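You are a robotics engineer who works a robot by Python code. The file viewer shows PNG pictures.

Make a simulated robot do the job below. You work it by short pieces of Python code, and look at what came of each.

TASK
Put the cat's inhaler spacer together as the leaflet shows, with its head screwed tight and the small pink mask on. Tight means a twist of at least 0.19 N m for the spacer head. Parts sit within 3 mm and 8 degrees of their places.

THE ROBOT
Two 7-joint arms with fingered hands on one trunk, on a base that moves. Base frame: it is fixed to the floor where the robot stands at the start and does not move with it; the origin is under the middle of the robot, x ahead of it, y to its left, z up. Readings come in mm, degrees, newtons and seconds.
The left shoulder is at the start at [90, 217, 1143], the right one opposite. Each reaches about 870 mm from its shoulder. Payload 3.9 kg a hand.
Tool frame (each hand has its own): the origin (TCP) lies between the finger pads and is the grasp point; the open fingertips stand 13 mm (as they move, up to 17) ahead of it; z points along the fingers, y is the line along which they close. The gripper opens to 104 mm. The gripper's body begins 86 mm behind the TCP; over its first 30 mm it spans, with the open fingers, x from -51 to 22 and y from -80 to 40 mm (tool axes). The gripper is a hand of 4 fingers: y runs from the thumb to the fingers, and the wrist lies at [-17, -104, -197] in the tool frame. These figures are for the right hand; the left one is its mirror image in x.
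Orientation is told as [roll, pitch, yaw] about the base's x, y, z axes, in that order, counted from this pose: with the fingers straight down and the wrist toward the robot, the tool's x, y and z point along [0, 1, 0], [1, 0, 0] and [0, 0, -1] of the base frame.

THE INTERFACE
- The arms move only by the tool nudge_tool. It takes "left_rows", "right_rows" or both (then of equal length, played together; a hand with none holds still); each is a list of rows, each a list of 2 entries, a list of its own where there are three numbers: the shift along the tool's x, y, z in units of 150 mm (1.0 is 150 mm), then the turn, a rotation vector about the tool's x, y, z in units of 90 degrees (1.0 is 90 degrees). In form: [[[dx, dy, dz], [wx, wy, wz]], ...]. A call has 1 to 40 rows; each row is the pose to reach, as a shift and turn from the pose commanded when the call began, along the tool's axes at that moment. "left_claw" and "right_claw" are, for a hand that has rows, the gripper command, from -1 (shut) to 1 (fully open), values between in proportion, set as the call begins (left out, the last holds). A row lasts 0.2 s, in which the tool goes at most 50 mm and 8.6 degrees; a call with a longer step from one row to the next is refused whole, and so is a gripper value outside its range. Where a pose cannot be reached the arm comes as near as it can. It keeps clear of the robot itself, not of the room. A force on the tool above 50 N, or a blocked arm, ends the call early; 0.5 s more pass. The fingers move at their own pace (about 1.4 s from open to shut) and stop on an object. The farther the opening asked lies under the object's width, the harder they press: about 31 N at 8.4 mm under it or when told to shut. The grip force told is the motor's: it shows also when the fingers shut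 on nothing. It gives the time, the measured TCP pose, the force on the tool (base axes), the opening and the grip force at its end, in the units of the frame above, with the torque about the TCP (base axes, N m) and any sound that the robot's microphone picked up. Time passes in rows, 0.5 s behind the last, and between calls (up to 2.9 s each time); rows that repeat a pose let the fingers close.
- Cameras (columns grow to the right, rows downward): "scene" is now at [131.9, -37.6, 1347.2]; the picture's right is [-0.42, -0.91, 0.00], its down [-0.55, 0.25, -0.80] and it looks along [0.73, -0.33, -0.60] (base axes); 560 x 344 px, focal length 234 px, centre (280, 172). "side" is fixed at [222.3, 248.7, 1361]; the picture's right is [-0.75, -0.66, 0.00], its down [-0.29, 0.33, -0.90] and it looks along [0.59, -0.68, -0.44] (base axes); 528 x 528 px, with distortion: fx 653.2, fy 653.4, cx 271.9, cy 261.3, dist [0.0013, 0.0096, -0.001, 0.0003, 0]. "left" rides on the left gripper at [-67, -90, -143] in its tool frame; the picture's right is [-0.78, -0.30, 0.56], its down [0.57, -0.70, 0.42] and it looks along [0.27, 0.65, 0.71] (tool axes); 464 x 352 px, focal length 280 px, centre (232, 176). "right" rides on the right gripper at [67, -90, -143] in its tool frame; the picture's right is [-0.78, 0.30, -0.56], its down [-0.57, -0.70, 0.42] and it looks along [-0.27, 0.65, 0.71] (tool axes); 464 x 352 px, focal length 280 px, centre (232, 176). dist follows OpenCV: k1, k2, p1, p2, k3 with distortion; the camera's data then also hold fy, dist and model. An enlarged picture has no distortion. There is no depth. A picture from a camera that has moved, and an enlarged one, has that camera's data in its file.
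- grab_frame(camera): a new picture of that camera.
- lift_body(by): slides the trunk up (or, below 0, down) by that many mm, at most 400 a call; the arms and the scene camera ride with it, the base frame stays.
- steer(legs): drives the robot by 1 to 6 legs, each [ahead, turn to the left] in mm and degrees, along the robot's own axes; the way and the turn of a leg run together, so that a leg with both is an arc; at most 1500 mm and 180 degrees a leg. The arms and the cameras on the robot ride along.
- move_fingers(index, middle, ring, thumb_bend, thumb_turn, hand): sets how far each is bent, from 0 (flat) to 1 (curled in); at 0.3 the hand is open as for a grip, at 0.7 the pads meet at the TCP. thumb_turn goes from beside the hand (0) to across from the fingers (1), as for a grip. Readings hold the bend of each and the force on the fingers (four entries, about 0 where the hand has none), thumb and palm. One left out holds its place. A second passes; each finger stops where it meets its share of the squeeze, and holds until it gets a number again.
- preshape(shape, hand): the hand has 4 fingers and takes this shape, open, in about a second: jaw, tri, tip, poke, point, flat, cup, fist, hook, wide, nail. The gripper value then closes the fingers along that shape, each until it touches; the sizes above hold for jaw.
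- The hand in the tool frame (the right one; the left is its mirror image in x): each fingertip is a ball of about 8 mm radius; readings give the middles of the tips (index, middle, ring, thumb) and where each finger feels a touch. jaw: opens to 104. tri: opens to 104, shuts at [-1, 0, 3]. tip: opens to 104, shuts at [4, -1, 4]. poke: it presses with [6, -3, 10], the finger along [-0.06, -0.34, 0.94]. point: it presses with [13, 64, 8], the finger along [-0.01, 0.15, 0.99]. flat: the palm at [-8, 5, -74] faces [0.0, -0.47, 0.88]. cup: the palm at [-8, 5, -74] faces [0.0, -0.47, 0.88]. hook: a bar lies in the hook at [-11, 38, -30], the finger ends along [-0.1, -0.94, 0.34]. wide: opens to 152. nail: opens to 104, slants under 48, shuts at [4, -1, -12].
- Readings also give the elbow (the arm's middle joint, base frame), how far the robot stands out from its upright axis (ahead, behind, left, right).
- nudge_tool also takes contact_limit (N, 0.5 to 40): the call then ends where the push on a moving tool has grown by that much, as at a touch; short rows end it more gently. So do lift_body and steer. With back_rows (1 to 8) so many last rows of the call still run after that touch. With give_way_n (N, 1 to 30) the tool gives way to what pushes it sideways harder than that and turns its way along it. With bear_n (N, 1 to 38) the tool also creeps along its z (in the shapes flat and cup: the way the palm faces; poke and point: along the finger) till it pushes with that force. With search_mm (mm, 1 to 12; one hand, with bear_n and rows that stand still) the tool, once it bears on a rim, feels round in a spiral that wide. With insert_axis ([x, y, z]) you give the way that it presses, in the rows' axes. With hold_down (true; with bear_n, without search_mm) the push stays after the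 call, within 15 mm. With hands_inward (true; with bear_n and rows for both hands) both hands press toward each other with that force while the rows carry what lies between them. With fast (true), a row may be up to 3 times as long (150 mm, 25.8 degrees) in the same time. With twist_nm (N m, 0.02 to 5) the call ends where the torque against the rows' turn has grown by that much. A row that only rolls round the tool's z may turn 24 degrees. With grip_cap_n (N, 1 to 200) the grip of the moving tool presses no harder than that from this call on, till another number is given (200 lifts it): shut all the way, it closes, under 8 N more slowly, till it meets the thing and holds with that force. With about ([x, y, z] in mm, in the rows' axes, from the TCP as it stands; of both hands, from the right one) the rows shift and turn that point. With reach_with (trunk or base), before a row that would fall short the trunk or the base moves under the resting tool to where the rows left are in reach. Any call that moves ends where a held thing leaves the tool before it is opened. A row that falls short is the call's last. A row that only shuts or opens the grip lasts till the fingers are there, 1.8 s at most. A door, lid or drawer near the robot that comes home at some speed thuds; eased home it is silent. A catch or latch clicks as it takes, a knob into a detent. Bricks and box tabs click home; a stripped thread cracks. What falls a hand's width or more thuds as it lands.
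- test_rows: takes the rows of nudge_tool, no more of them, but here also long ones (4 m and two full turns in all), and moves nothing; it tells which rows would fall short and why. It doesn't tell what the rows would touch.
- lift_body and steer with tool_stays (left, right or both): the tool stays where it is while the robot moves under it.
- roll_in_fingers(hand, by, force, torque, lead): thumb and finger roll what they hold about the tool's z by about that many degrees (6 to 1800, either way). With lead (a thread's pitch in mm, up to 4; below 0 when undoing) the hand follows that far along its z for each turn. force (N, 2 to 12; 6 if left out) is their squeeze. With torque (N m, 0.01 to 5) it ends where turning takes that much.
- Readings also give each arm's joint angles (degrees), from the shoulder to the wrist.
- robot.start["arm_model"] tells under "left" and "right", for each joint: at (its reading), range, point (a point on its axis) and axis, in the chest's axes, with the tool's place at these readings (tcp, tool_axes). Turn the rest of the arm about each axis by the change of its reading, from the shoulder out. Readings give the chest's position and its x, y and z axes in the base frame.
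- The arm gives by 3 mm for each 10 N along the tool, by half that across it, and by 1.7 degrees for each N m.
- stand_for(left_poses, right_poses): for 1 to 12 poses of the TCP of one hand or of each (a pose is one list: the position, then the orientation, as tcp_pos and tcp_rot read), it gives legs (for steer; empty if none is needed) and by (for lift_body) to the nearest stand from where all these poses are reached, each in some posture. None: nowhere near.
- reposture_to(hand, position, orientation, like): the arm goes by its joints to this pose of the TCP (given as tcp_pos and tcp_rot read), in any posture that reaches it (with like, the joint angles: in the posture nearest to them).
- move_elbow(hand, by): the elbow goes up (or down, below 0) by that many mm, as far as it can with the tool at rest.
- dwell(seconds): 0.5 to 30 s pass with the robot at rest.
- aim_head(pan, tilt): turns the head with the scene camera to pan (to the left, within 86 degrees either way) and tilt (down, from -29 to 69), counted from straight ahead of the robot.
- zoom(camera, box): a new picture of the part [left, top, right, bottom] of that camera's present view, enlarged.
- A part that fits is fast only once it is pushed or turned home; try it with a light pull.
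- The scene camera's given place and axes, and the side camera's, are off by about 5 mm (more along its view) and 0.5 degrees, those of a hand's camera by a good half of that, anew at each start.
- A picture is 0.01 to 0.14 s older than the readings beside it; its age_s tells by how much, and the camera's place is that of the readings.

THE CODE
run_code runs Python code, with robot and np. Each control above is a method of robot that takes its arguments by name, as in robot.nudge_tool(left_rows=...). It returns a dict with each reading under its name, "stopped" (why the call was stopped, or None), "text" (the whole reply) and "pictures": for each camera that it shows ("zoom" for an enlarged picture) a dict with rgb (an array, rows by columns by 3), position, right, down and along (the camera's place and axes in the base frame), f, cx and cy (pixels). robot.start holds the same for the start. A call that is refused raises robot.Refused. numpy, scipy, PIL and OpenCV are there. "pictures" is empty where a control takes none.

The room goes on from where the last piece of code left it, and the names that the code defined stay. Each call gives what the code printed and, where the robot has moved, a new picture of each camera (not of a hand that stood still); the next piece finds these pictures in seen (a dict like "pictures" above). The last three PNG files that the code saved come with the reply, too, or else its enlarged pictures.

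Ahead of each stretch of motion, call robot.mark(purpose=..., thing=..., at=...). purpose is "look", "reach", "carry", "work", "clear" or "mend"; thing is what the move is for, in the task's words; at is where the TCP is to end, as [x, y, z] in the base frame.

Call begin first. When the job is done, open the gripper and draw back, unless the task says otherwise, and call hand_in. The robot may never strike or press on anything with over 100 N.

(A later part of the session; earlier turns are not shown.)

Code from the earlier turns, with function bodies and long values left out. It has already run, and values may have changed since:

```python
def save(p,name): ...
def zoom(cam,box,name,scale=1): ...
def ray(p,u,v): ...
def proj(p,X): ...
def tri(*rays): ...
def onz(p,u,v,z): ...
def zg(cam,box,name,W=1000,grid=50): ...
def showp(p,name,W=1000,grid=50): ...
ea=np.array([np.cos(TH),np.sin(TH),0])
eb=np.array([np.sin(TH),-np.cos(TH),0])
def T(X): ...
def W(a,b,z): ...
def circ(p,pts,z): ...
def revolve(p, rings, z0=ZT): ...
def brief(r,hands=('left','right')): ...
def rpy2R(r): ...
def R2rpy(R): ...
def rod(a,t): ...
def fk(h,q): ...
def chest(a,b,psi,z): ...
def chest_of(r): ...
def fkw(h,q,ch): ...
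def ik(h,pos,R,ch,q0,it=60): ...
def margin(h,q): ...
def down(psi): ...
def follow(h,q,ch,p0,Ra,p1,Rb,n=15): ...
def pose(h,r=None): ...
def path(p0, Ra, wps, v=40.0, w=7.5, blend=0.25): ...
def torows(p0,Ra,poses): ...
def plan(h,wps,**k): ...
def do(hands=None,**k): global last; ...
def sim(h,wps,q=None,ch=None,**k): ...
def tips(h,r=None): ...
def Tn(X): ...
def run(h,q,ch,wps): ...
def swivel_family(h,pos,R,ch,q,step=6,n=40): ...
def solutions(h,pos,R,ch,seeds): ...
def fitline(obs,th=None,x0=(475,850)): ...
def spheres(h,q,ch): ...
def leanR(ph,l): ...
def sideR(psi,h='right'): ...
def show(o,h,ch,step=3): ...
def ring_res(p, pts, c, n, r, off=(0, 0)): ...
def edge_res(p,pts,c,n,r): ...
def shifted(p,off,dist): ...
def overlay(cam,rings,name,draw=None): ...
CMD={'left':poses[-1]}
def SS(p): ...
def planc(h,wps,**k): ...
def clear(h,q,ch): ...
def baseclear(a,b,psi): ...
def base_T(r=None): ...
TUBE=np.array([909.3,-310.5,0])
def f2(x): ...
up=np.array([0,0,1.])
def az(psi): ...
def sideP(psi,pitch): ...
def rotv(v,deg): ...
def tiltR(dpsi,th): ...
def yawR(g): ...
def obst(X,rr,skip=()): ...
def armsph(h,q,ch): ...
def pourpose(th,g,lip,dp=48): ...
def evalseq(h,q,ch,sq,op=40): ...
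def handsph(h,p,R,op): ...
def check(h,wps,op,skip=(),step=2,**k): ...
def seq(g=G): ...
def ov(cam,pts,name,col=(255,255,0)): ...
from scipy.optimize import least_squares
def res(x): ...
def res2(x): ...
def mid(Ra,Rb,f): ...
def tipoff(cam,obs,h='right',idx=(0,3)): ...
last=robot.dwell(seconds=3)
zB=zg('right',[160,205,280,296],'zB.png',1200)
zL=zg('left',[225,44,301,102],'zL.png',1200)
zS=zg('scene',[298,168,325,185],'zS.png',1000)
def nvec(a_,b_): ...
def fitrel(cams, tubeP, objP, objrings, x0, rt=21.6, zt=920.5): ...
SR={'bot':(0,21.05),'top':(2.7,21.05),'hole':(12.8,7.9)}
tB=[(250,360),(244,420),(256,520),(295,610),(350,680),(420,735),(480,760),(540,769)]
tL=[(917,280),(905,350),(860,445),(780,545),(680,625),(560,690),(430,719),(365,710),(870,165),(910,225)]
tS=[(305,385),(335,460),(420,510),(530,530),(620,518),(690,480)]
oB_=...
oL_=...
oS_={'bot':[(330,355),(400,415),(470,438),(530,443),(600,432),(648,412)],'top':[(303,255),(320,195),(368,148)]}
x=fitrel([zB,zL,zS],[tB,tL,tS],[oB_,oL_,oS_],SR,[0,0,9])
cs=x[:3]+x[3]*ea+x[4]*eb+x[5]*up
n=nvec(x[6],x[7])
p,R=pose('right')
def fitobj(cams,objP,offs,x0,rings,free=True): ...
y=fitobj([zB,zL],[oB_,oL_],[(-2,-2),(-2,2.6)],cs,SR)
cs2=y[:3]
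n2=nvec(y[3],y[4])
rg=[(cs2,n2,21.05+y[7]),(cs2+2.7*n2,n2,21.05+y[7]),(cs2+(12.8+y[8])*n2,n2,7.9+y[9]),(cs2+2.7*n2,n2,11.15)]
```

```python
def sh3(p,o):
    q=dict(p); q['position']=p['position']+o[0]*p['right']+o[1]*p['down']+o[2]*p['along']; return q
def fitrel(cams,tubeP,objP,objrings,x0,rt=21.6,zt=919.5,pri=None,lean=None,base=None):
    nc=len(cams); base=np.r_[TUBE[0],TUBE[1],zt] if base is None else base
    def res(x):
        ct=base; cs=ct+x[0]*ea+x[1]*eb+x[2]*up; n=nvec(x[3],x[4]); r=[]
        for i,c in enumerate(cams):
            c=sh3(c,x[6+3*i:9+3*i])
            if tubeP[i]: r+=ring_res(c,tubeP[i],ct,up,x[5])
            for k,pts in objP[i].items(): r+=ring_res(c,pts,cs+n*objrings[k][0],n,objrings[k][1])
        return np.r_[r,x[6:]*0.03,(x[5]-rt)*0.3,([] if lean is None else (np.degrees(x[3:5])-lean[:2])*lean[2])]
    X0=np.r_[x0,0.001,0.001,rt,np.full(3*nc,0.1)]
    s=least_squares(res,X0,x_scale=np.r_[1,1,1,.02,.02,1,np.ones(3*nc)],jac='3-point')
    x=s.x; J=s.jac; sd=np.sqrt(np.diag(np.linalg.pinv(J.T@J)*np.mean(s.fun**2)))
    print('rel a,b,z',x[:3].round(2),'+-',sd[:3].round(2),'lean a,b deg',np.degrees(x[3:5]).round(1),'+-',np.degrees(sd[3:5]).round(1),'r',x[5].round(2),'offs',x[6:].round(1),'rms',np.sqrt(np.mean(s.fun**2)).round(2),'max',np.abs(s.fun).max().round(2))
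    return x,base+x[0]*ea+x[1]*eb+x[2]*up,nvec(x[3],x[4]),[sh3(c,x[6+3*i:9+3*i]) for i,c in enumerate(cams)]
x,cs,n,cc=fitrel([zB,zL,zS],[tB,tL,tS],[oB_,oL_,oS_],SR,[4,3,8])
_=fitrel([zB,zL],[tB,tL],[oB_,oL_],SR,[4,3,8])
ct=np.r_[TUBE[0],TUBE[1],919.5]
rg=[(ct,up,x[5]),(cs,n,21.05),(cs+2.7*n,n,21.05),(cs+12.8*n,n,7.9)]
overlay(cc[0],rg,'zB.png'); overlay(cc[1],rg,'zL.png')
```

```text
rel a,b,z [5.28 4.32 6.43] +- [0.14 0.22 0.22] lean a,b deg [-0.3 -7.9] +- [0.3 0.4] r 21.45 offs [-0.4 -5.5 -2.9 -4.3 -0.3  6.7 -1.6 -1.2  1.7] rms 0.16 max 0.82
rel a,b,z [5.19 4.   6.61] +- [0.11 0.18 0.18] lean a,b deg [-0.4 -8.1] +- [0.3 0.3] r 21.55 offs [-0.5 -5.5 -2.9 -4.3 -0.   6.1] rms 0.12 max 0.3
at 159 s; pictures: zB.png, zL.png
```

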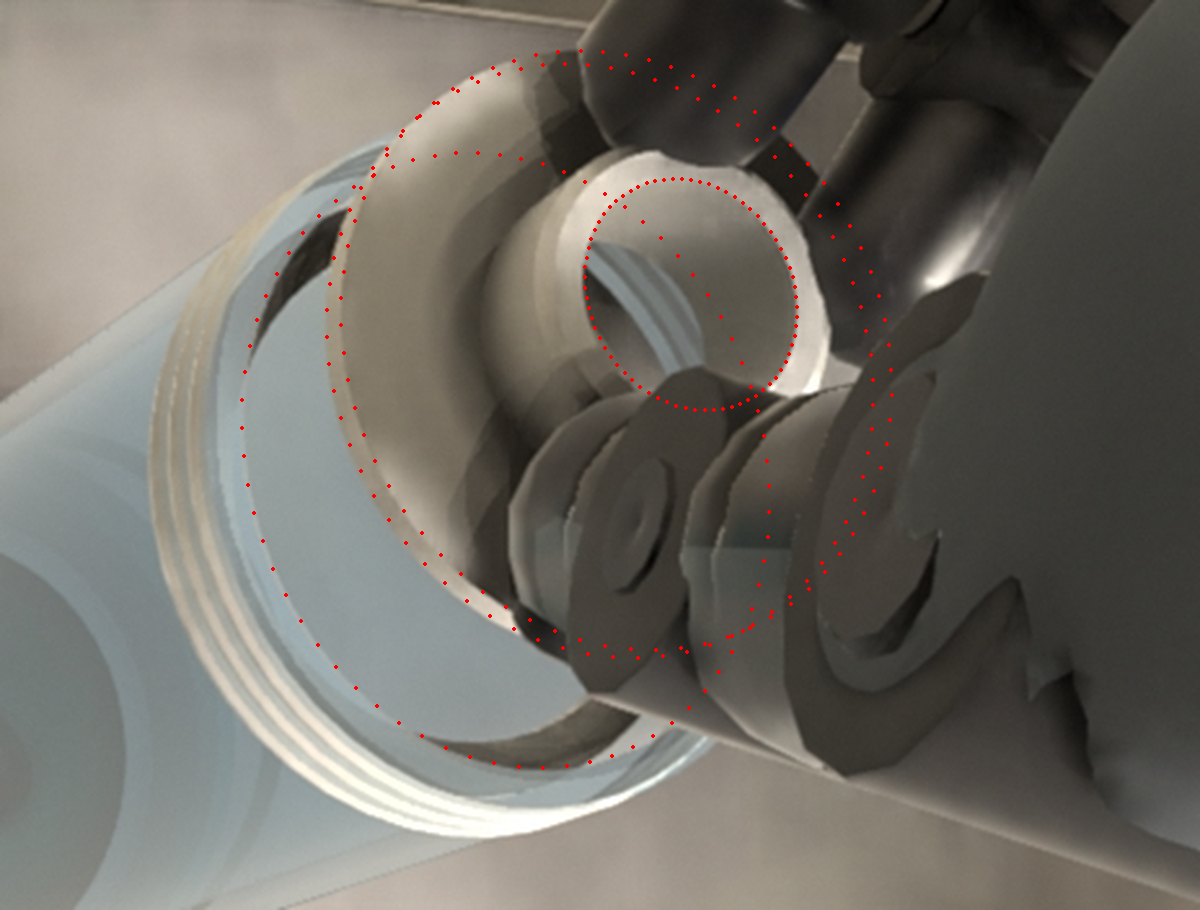

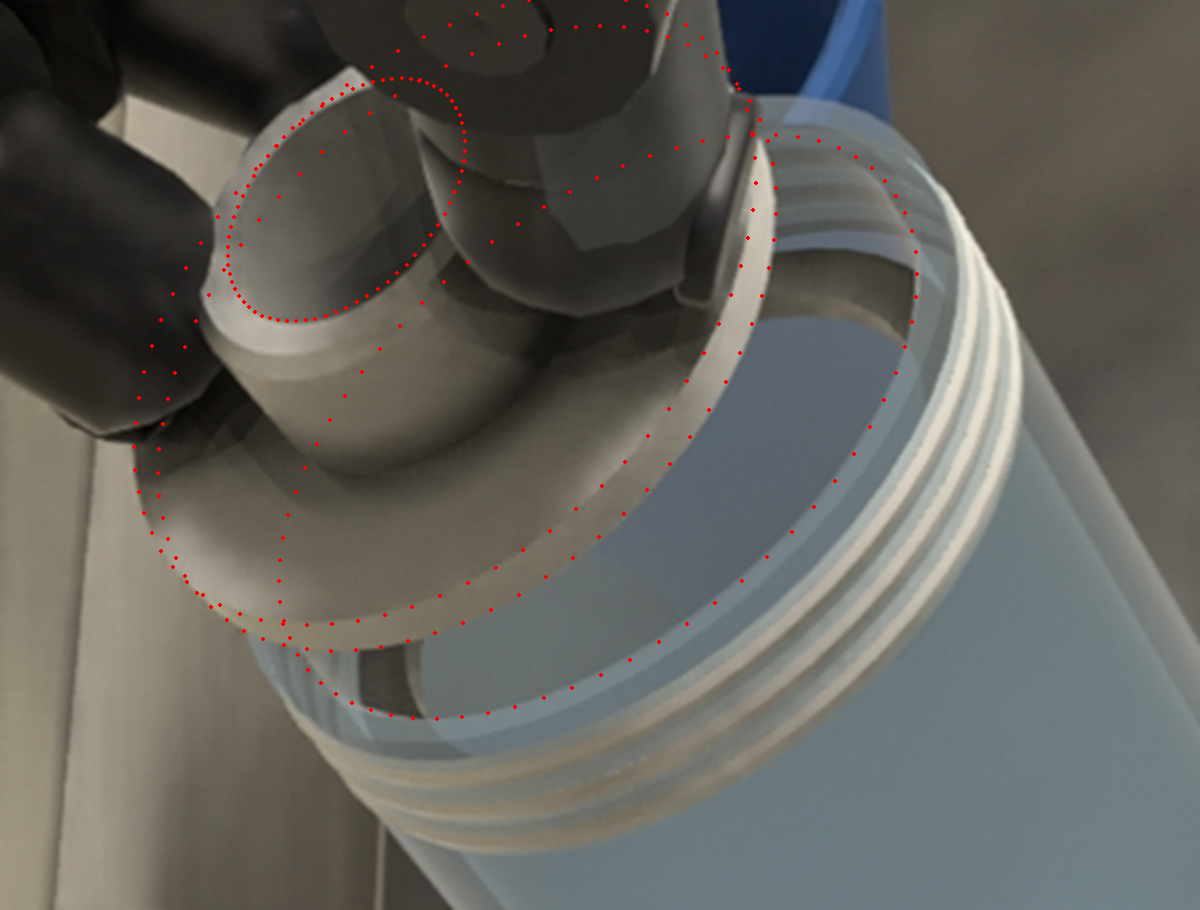

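```python
p0,Ra=CMD['right']
piv=p0+Ra@np.array([-1.5,1,16.])
axr=np.cross(n,up); ang=np.degrees(np.arcsin(np.linalg.norm(axr))); axr/=np.linalg.norm(axr)
ps=[]
for f,g_ in ((0.2,0),(0.5,0.1),(0.8,0.4),(1,0.8),(1,1)):
    Rf=rotv(axr,ang*f); ps.append((piv+(-5.2*ea-4.1*eb)*f-up*3.5*g_+Rf@(p0-piv),Rf@Ra))
check('right',[ps[-1]],18,skip=('tube',),step=10)
do(right_rows=torows(p0,Ra,ps),contact_limit=2); CMD['right']=ps[-1] if not last['stopped'] else pose('right')
print(last['right_fingertips'],last.get('right_touch'))
zB=zg('right',[160,200,280,291],'zB.png',1200)
zL=zg('left',[225,44,301,102],'zL.png',1200)
zS=zg('scene',[298,168,325,185],'zS.png',1000)
```

```text
[382. 133. 943.] m 43 e 0.0 {} arm {}
[377. 132. 941.] m 44 e 0.0 {} arm {}
t 160.1 stopped None robot [365.0, -49.7, -31.1] T [ -20.9 -318. ] psi 53.8 chest z 1180.1
right tcp [906.0, -311.6, 940.2] T [377.12 132.39 940.2 ] rot [6.5, 2.6, -7.0] F [0.6, 0.2, 0.1] M [-0.01, -0.01, -0.02] w 11.5 g 5.4 ff [3.3, 1.2, 0.0, 0.0, 4.2, 0.0]
   q [61.2, 34.4, -60.8, 99.6, 47.5, -68.7, 52.8] elbow T [ -72.    139.74 1090.1 ]
  >> right joints allow a turn about the tool's z of: [120.0, -100.0]
[[8.1, 15.1, 3.8], [-10.8, 10.2, 2.4], [-29.2, -5.8, -63.0], [0.2, -16.3, 3.2]] [[6.6, 10.8, 4.7], [-6.5, 5.2, 4.2], None, [0.4, -9.5, 5.0]]
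at 160 s; pictures: scene, right, side, zB.png, zL.png, zS.png
```

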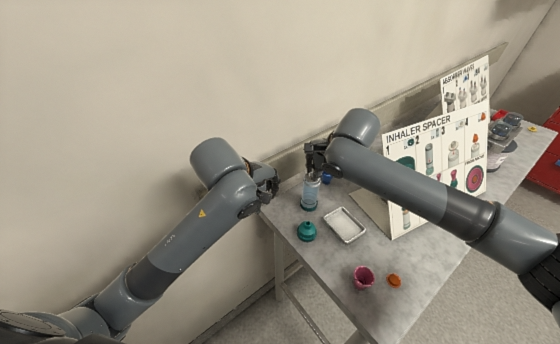

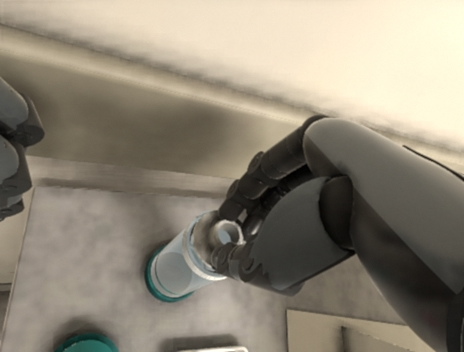

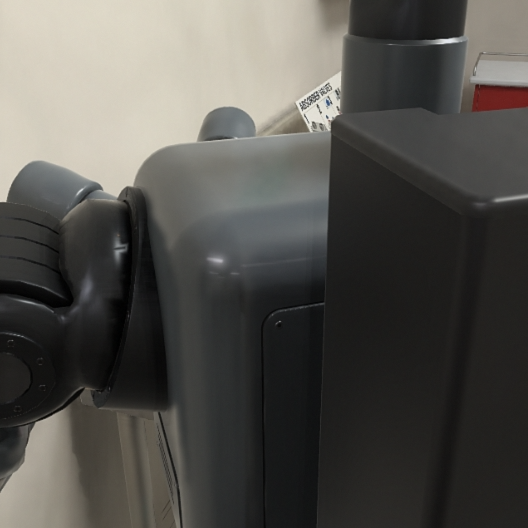

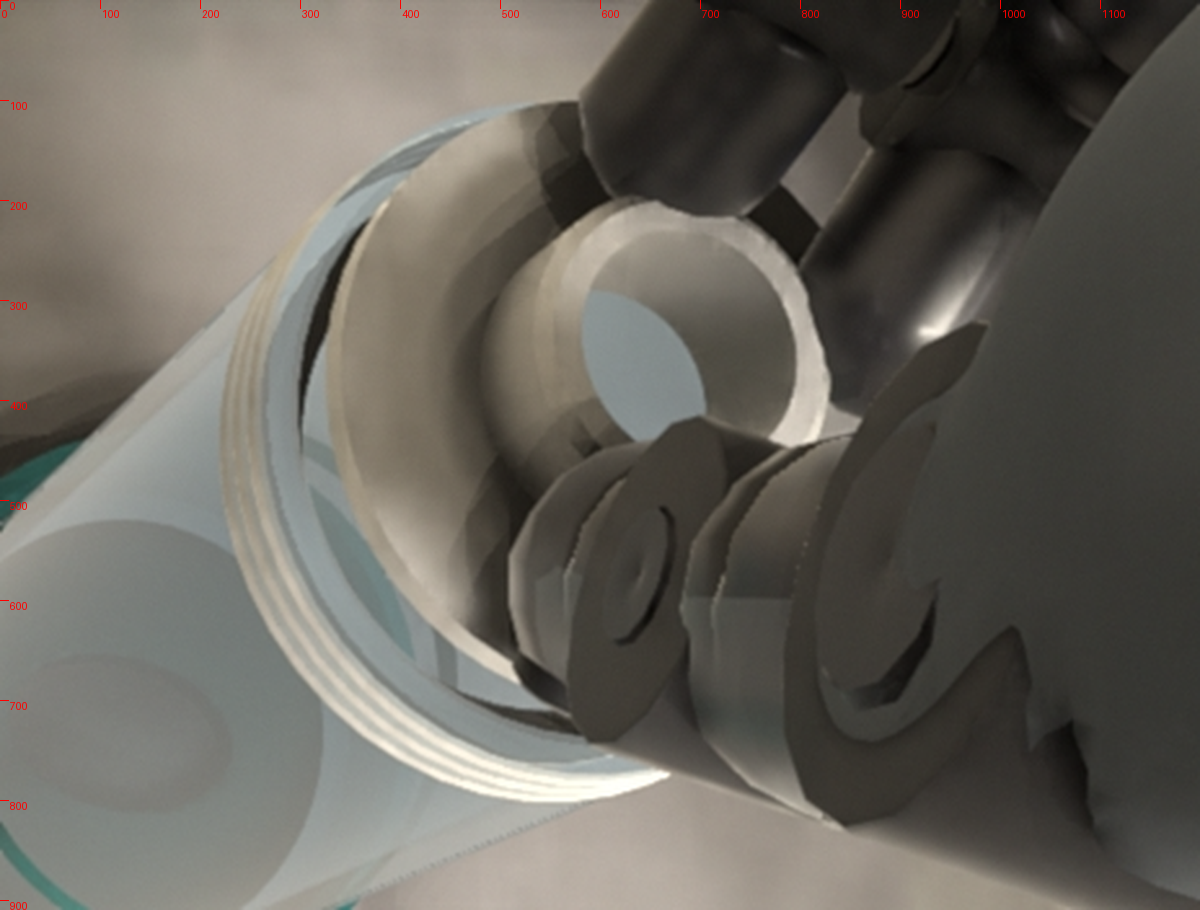

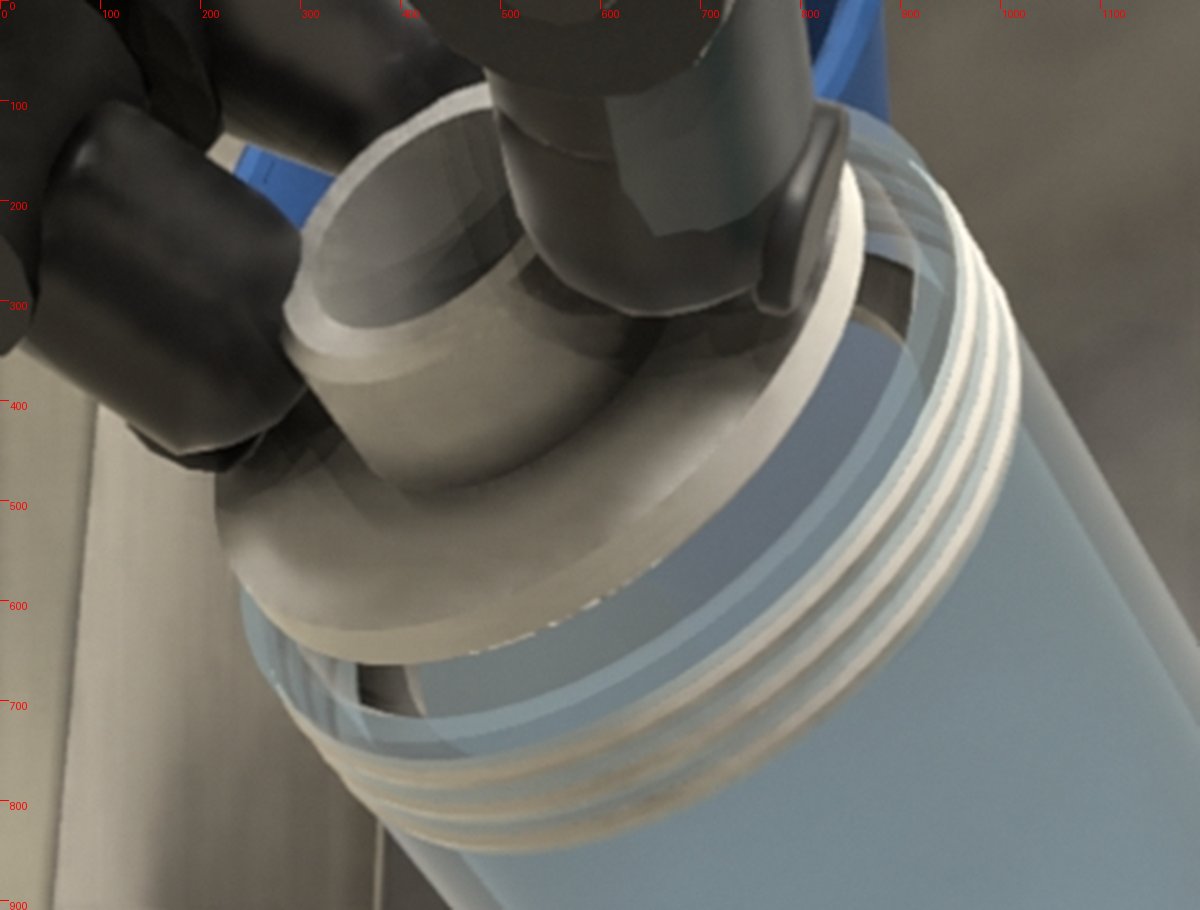

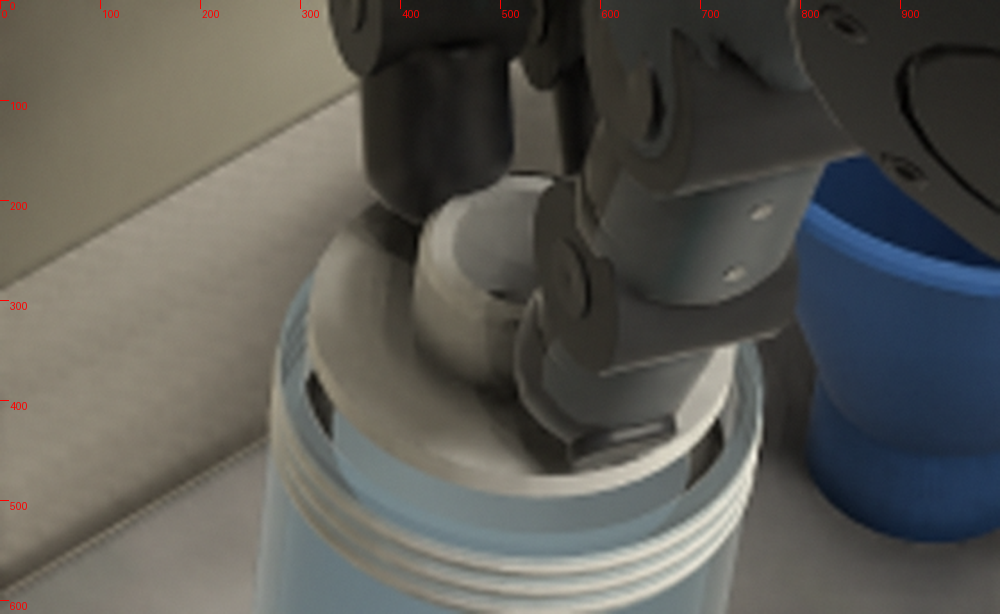

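```python
tB=[(298,400),(303,465),(325,540),(365,610),(410,660),(455,692),(510,720),(570,733),(307,310)]
oB_={'bot':[(326,380),(340,470),(375,550),(430,620),(515,683)],'top':[(343,370),(355,450),(400,550),(470,635),(420,165),(480,122),(560,101),(370,235)],'hole':[(583,330),(595,270),(640,233),(690,230),(760,270),(793,340),(790,410)]}
oL_={'bot':[(864,230),(850,315),(800,410),(720,505),(620,590),(500,647),(400,665),(320,655)],'top':[(215,495),(228,560),(280,615),(360,631),(480,606),(600,545),(710,450),(800,320),(838,210)],'hole':[(314,270),(330,215),(380,155),(450,113),(325,310),(370,328),(440,308),(510,250)]}
oS_={'bot':[(320,385),(370,440),(450,480),(550,496),(640,477),(705,430)],'top':[(308,320),(320,265),(372,206),(550,476),(650,452)]}
tS=[(305,385),(335,460),(420,510),(530,530),(620,518),(690,487),(724,430)]
x,cs,n,cc=fitrel([zB,zL,zS],[tB,tL,tS],[oB_,oL_,oS_],SR,[0,0,3])
_=fitrel([zB,zL],[tB,tL],[oB_,oL_],SR,[0,0,3])
rg=[(ct,up,x[5]),(cs,n,21.05),(cs+2.7*n,n,21.05),(cs+12.8*n,n,7.9)]
overlay(cc[0],rg,'zB.png'); overlay(cc[1],rg,'zL.png')
```

```text
rel a,b,z [0.5  0.31 4.49] +- [0.12 0.18 0.19] lean a,b deg [ 0.1 -0.8] +- [0.3 0.4] r 21.53 offs [ 0.2 -5.3 -4.5 -4.3 -0.1  5.8 -2.2 -1.3 -2.7] rms 0.17 max 0.64
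rel a,b,z [0.43 0.06 4.67] +- [0.12 0.18 0.19] lean a,b deg [ 0. -1.] +- [0.3 0.4] r 21.68 offs [ 0.1 -5.3 -4.9 -4.4  0.3  4.9] rms 0.15 max 0.4
at 160 s; pictures: zB.png, zL.png
```

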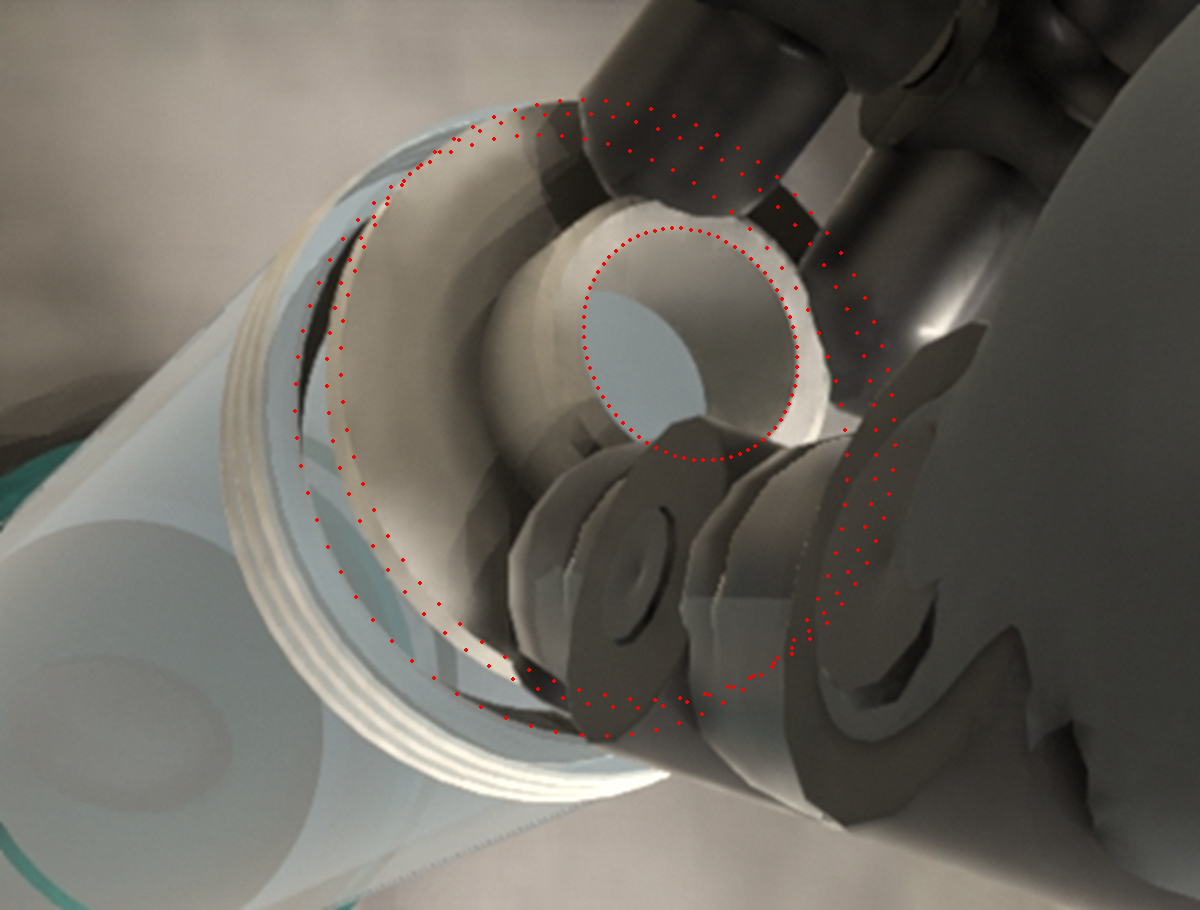

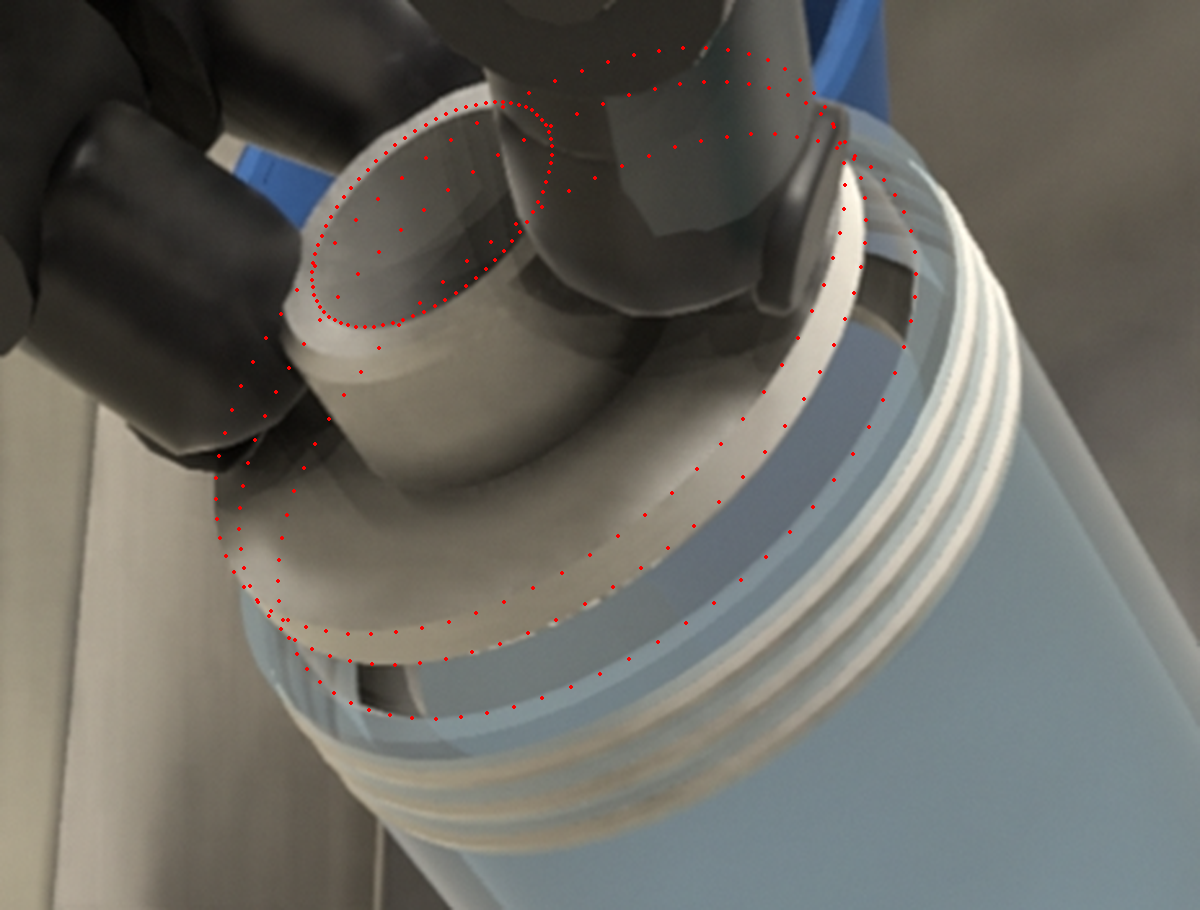

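```python
p0,Ra=CMD['right']
d=-0.45*ea-0.2*eb
ps=[(p0+d-up*dz,Ra) for dz in (1,2.5,4,5,6,7,8,9,10)]
do(right_rows=torows(p0,Ra,ps),contact_limit=1.8); CMD['right']=ps[-1] if not last['stopped'] else (pose('right')[0],Ra)
print(last['right_fingertips'],last.get('right_touch'))
zB=zg('right',[160,200,280,291],'zB.png',1200)
zL=zg('left',[225,44,301,102],'zL.png',1200)
zS=zg('scene',[298,168,325,185],'zS.png',1000)
```

```text
t 162.7 stopped stopped in row 9 (right hand): the force on the tool changed by as much as was asked; the commanded pose now lies on the row's line, as far along as the tool got robot [365.0, -49.7, -31.1] T [ -20.9 -318. ] psi 53.8 chest z 1180.1
right tcp [906.1, -311.6, 930.8] T [377.22 132.43 930.8 ] rot [6.4, 2.5, -7.1] F [0.6, 0.2, 2.8] M [0.02, 0.07, -0.02] w 9.8 g 5.2 ff [1.7, 0.5, 0.0, 0.0, 3.0, 0.0]
   q [60.5, 34.1, -61.3, 99.2, 46.5, -68.0, 52.9] elbow T [ -71.66  138.15 1086.4 ]
  >> right joints allow a turn about the tool's z of: [120.0, -100.0]
  >> stopped in row 9 (right hand): the force on the tool changed by as much as was asked; the commanded pose now lies on the row's line, as far along as the tool got
[[8.7, 12.0, 3.1], [-10.6, 8.8, 3.0], [-29.2, -5.8, -63.0], [-0.6, -12.7, 1.8]] [[8.0, 7.0, 8.0], [-6.9, 5.1, 8.4], None, [0.0, -9.4, 8.1]]
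at 163 s; pictures: scene, right, side, zB.png, zL.png, zS.png
```

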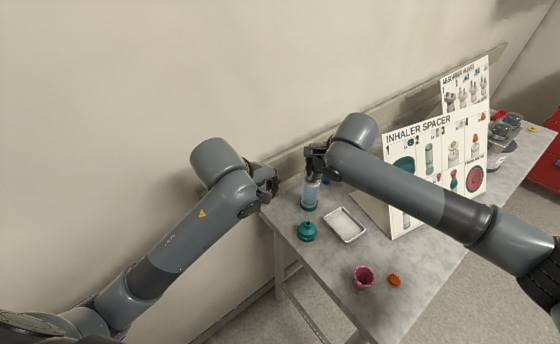

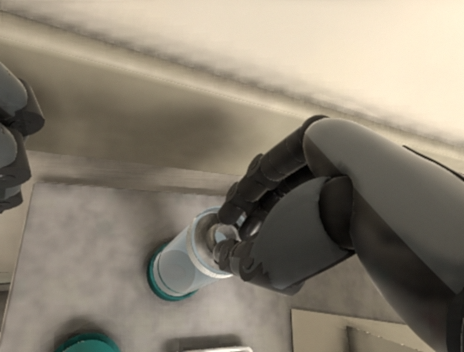

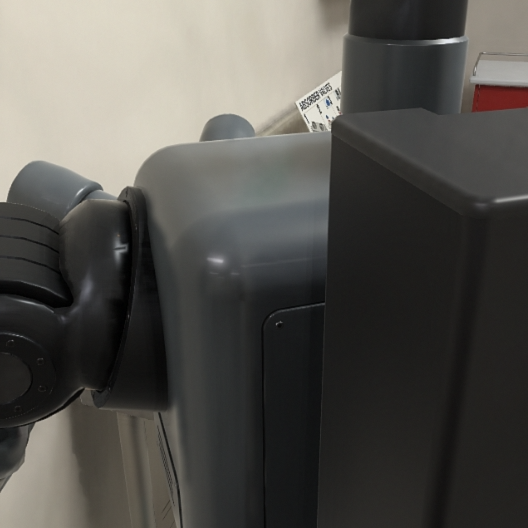

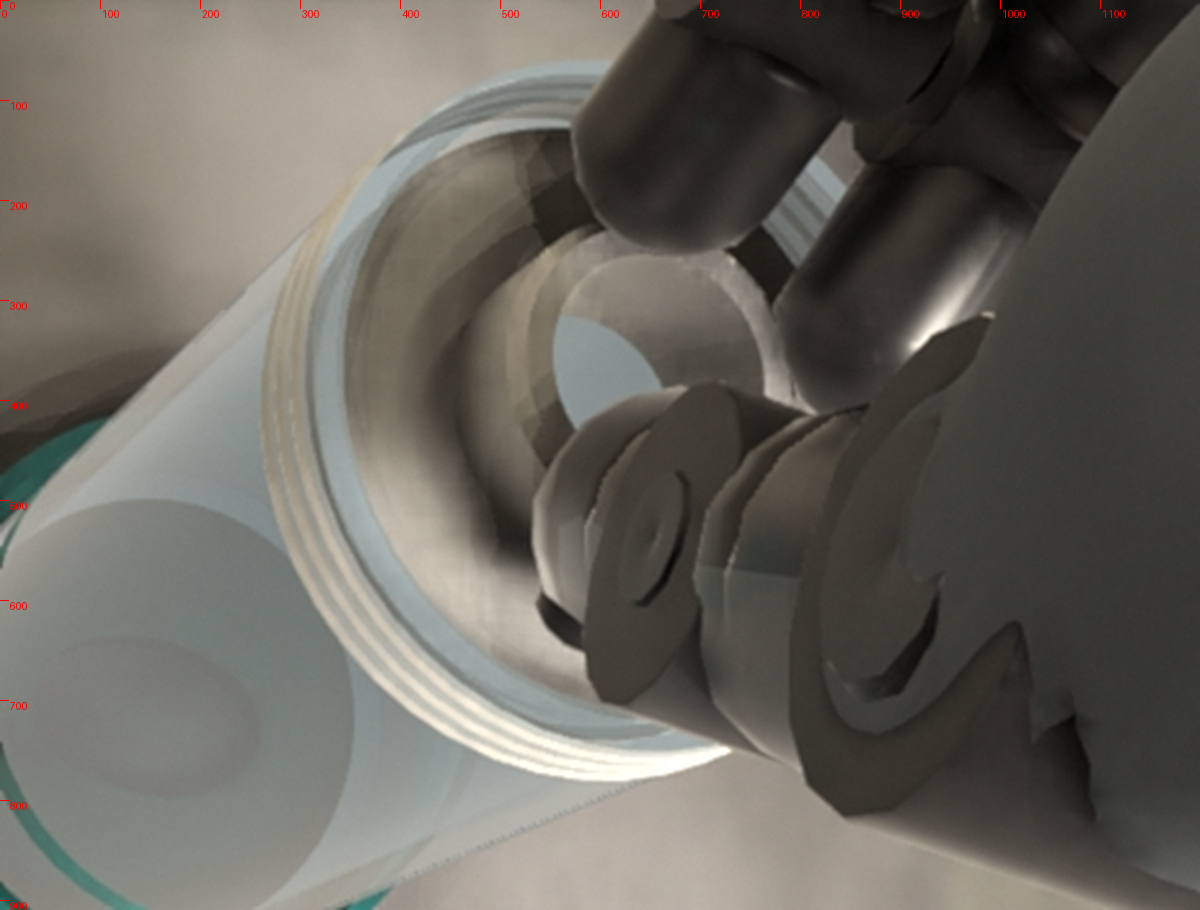

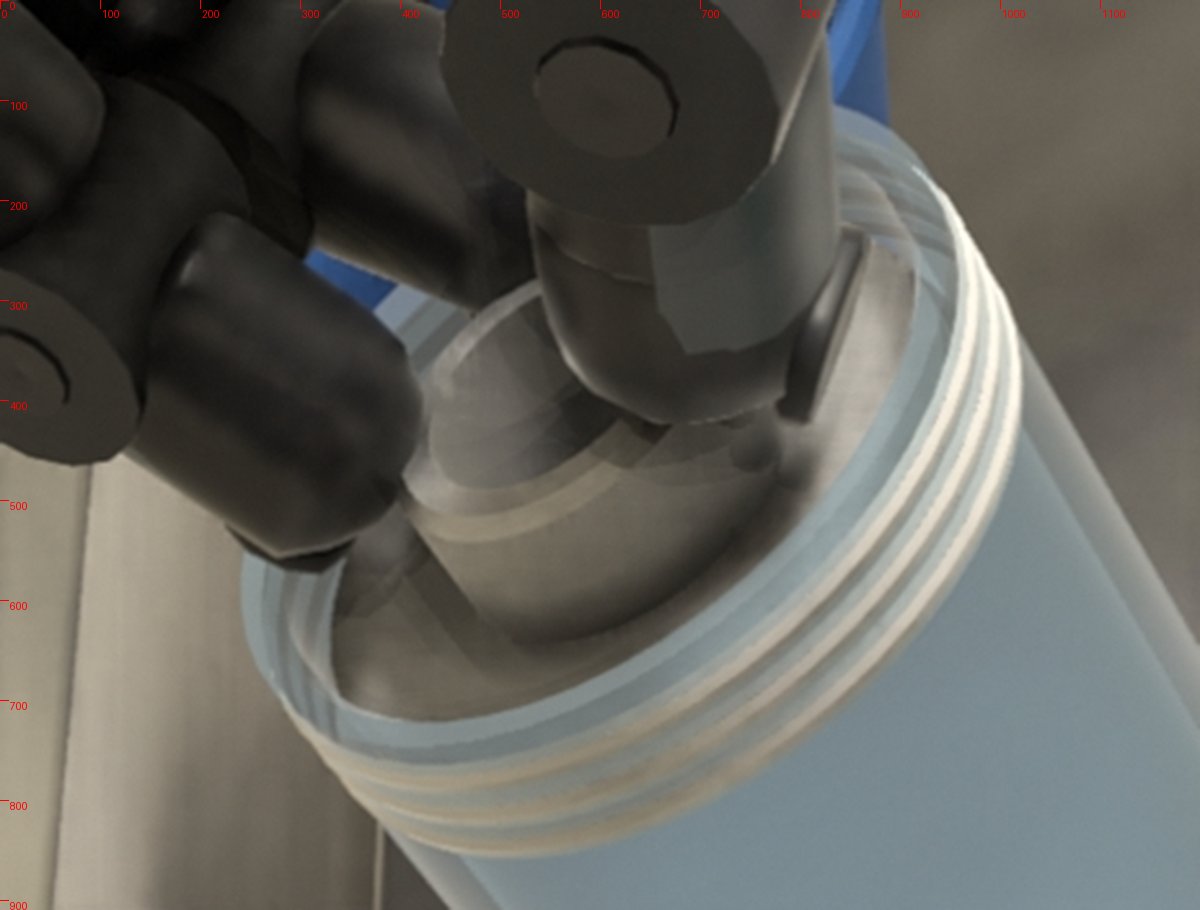

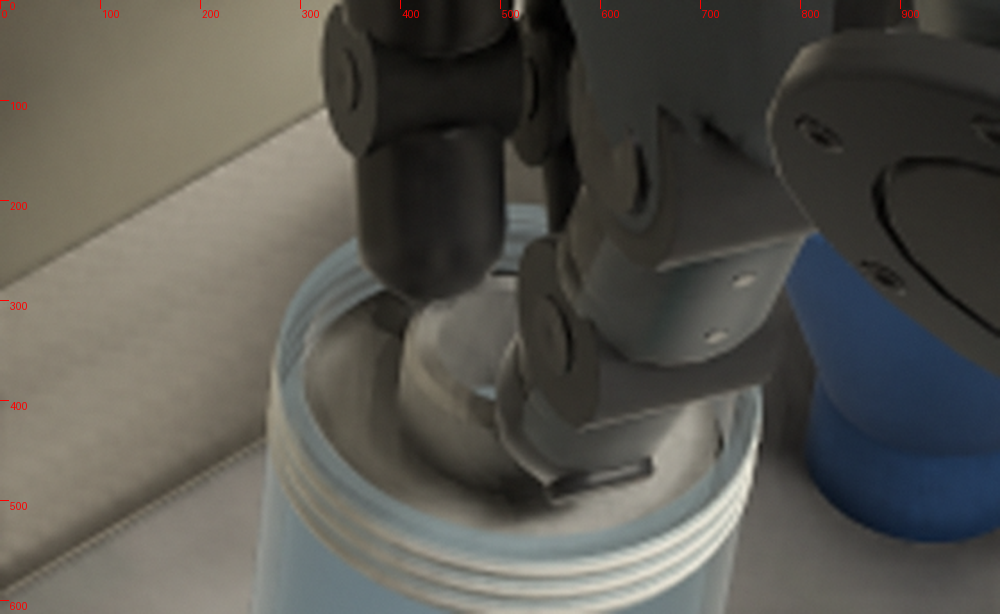

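```python
tB=[(345,350),(350,420),(375,510),(420,590),(480,655),(540,690),(600,708)]
oB_={'hole':[(553,350),(565,295),(610,260),(660,253),(730,290),(762,360),(565,410)],'sb':[(457,400),(470,470),(500,525)]}
oL_={'hole':[(432,440),(445,375),(490,325),(535,295),(440,470),(485,488),(560,468),(615,422)],'sb':[(500,630),(550,644),(620,630),(700,580),(755,520)]}
SR2=dict(SR,sb=(2.7,11.15))
x,cs,n,cc=fitrel([zB,zL],[tB,tL],[oB_,oL_],SR2,[0,0,-8])
rg=[(ct,up,x[5]),(cs+2.7*n,n,21.05),(cs+12.8*n,n,7.9),(cs+2.7*n,n,11.15)]
overlay(cc[0],rg,'zB.png'); overlay(cc[1],rg,'zL.png')
```

```text
rel a,b,z [ 0.06 -0.56 -8.09] +- [0.19 0.25 0.21] lean a,b deg [ 0.5 -1.8] +- [0.8 0.5] r 21.76 offs [-0.5 -4.9 -1.1 -4.8  1.   3.2] rms 0.13 max 0.35
at 163 s; pictures: zB.png, zL.png
```

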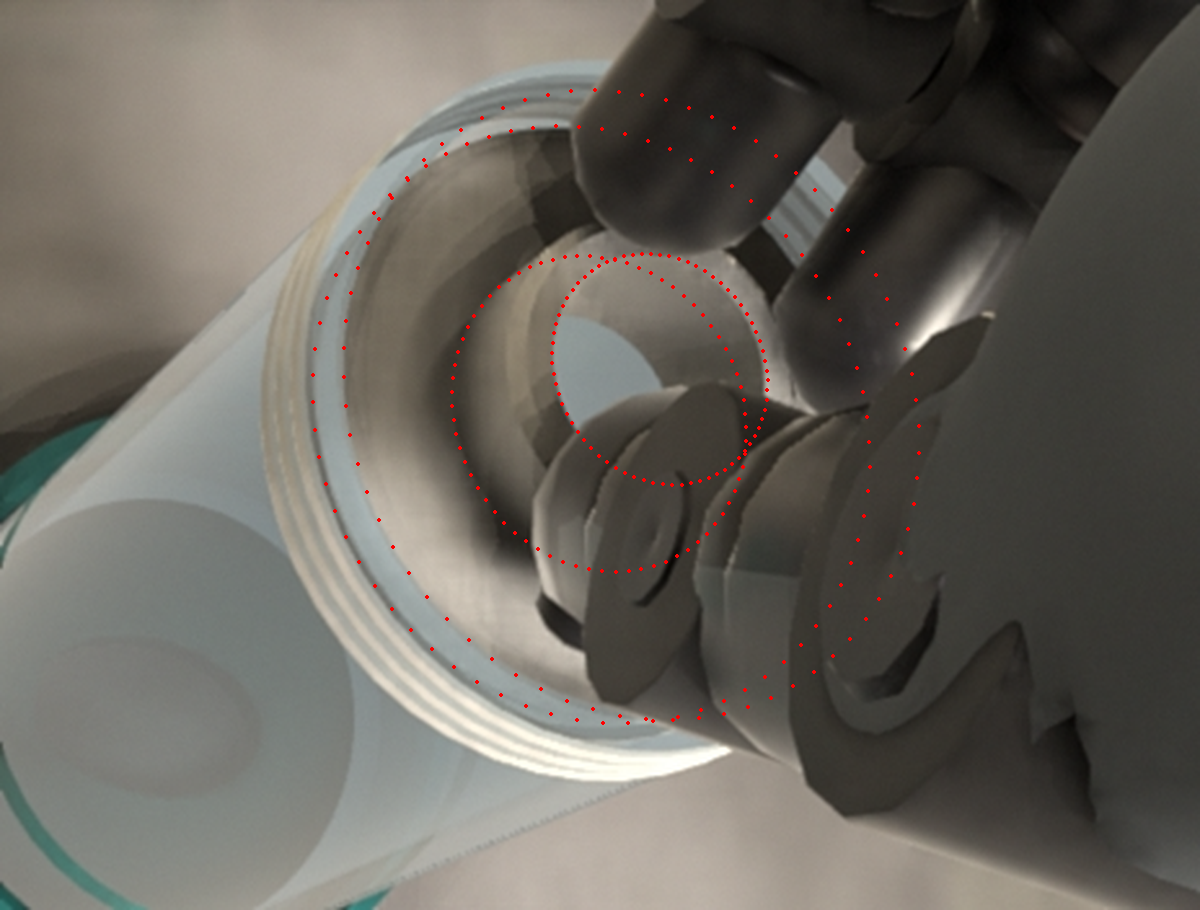

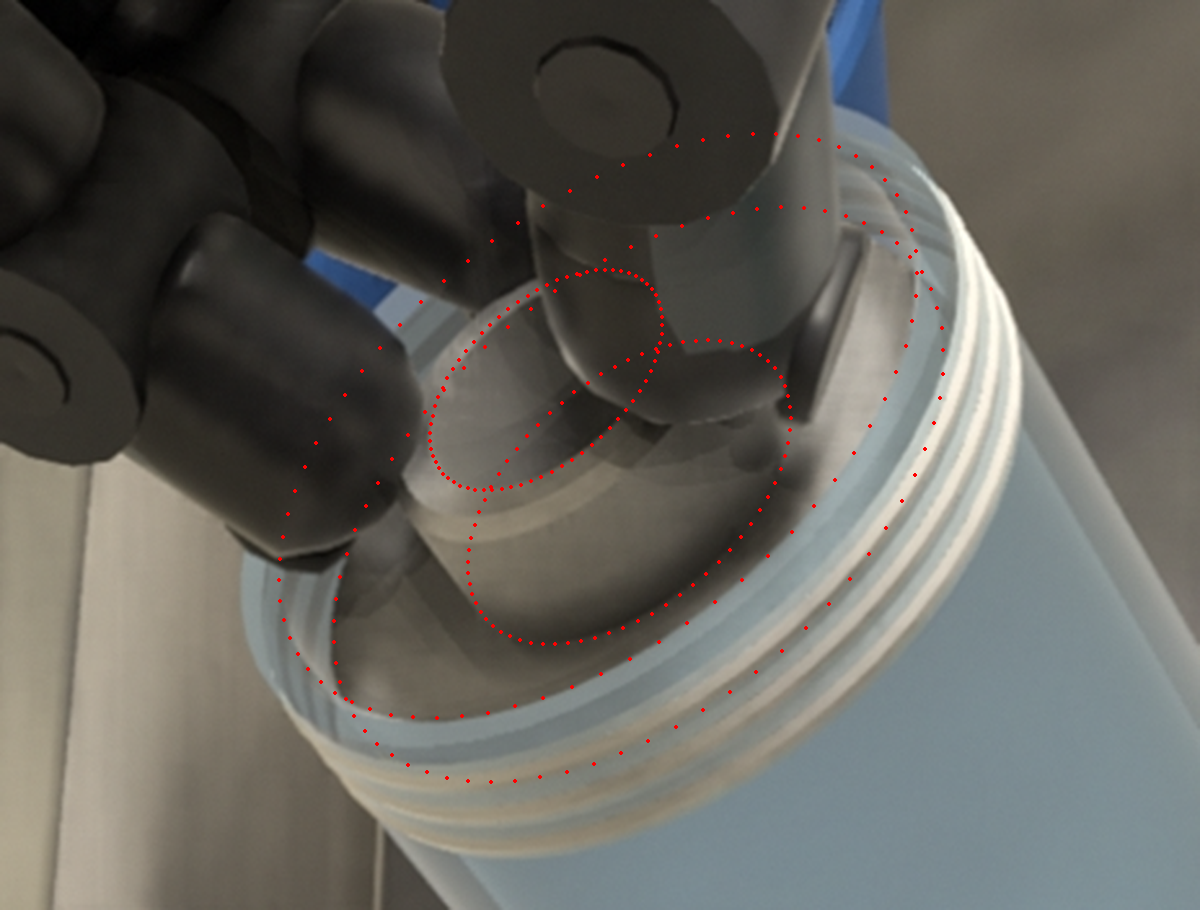

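```python
robot.mark(purpose='work',thing='white valve seat (press home)',at=[float(v) for v in CMD['right'][0]-up*2])
p0,Ra=CMD['right']
ps=[(p0-up*dz,Ra) for dz in (-1,-2,-2,-1,0,1,2,3,4,5,6)]
do(right_rows=torows(p0,Ra,ps),right_claw=-1,grip_cap_n=20,contact_limit=14); CMD['right']=ps[-1] if not last['stopped'] else (pose('right')[0],Ra)
print(last['right_fingertips'],last.get('right_touch'))
zB=zg('right',[160,200,280,291],'zB.png',1200)
zL=zg('left',[225,44,301,102],'zL.png',1200)
```

```text
t 165.3 stopped None robot [365.0, -49.7, -31.1] T [ -20.9 -318. ] psi 53.8 chest z 1181.0
right tcp [906.9, -311.4, 931.7] T [378.03 132.55 931.7 ] rot [6.5, 1.9, -7.1] F [0.1, 0.5, 11.8] M [-0.03, -0.01, -0.05] w 5.3 g 20.2 ff [10.9, 8.9, 0.0, 0.0, 17.1, 0.1]
   q [60.3, 34.1, -61.1, 99.2, 46.2, -67.6, 52.9] elbow T [ -73.69  138.06 1086.  ]
  >> right joints allow a turn about the tool's z of: [120.0, -100.0]
[[6.7, 7.8, 2.4], [-11.3, 8.0, 3.5], [-30.1, -4.4, -62.9], [-0.5, -8.9, 1.7]] [[3.9, 7.7, 10.9], [-7.0, 5.1, 10.8], None, [-3.2, -11.0, 10.9]]
at 165 s; pictures: scene, right, side, zB.png, zL.png
```

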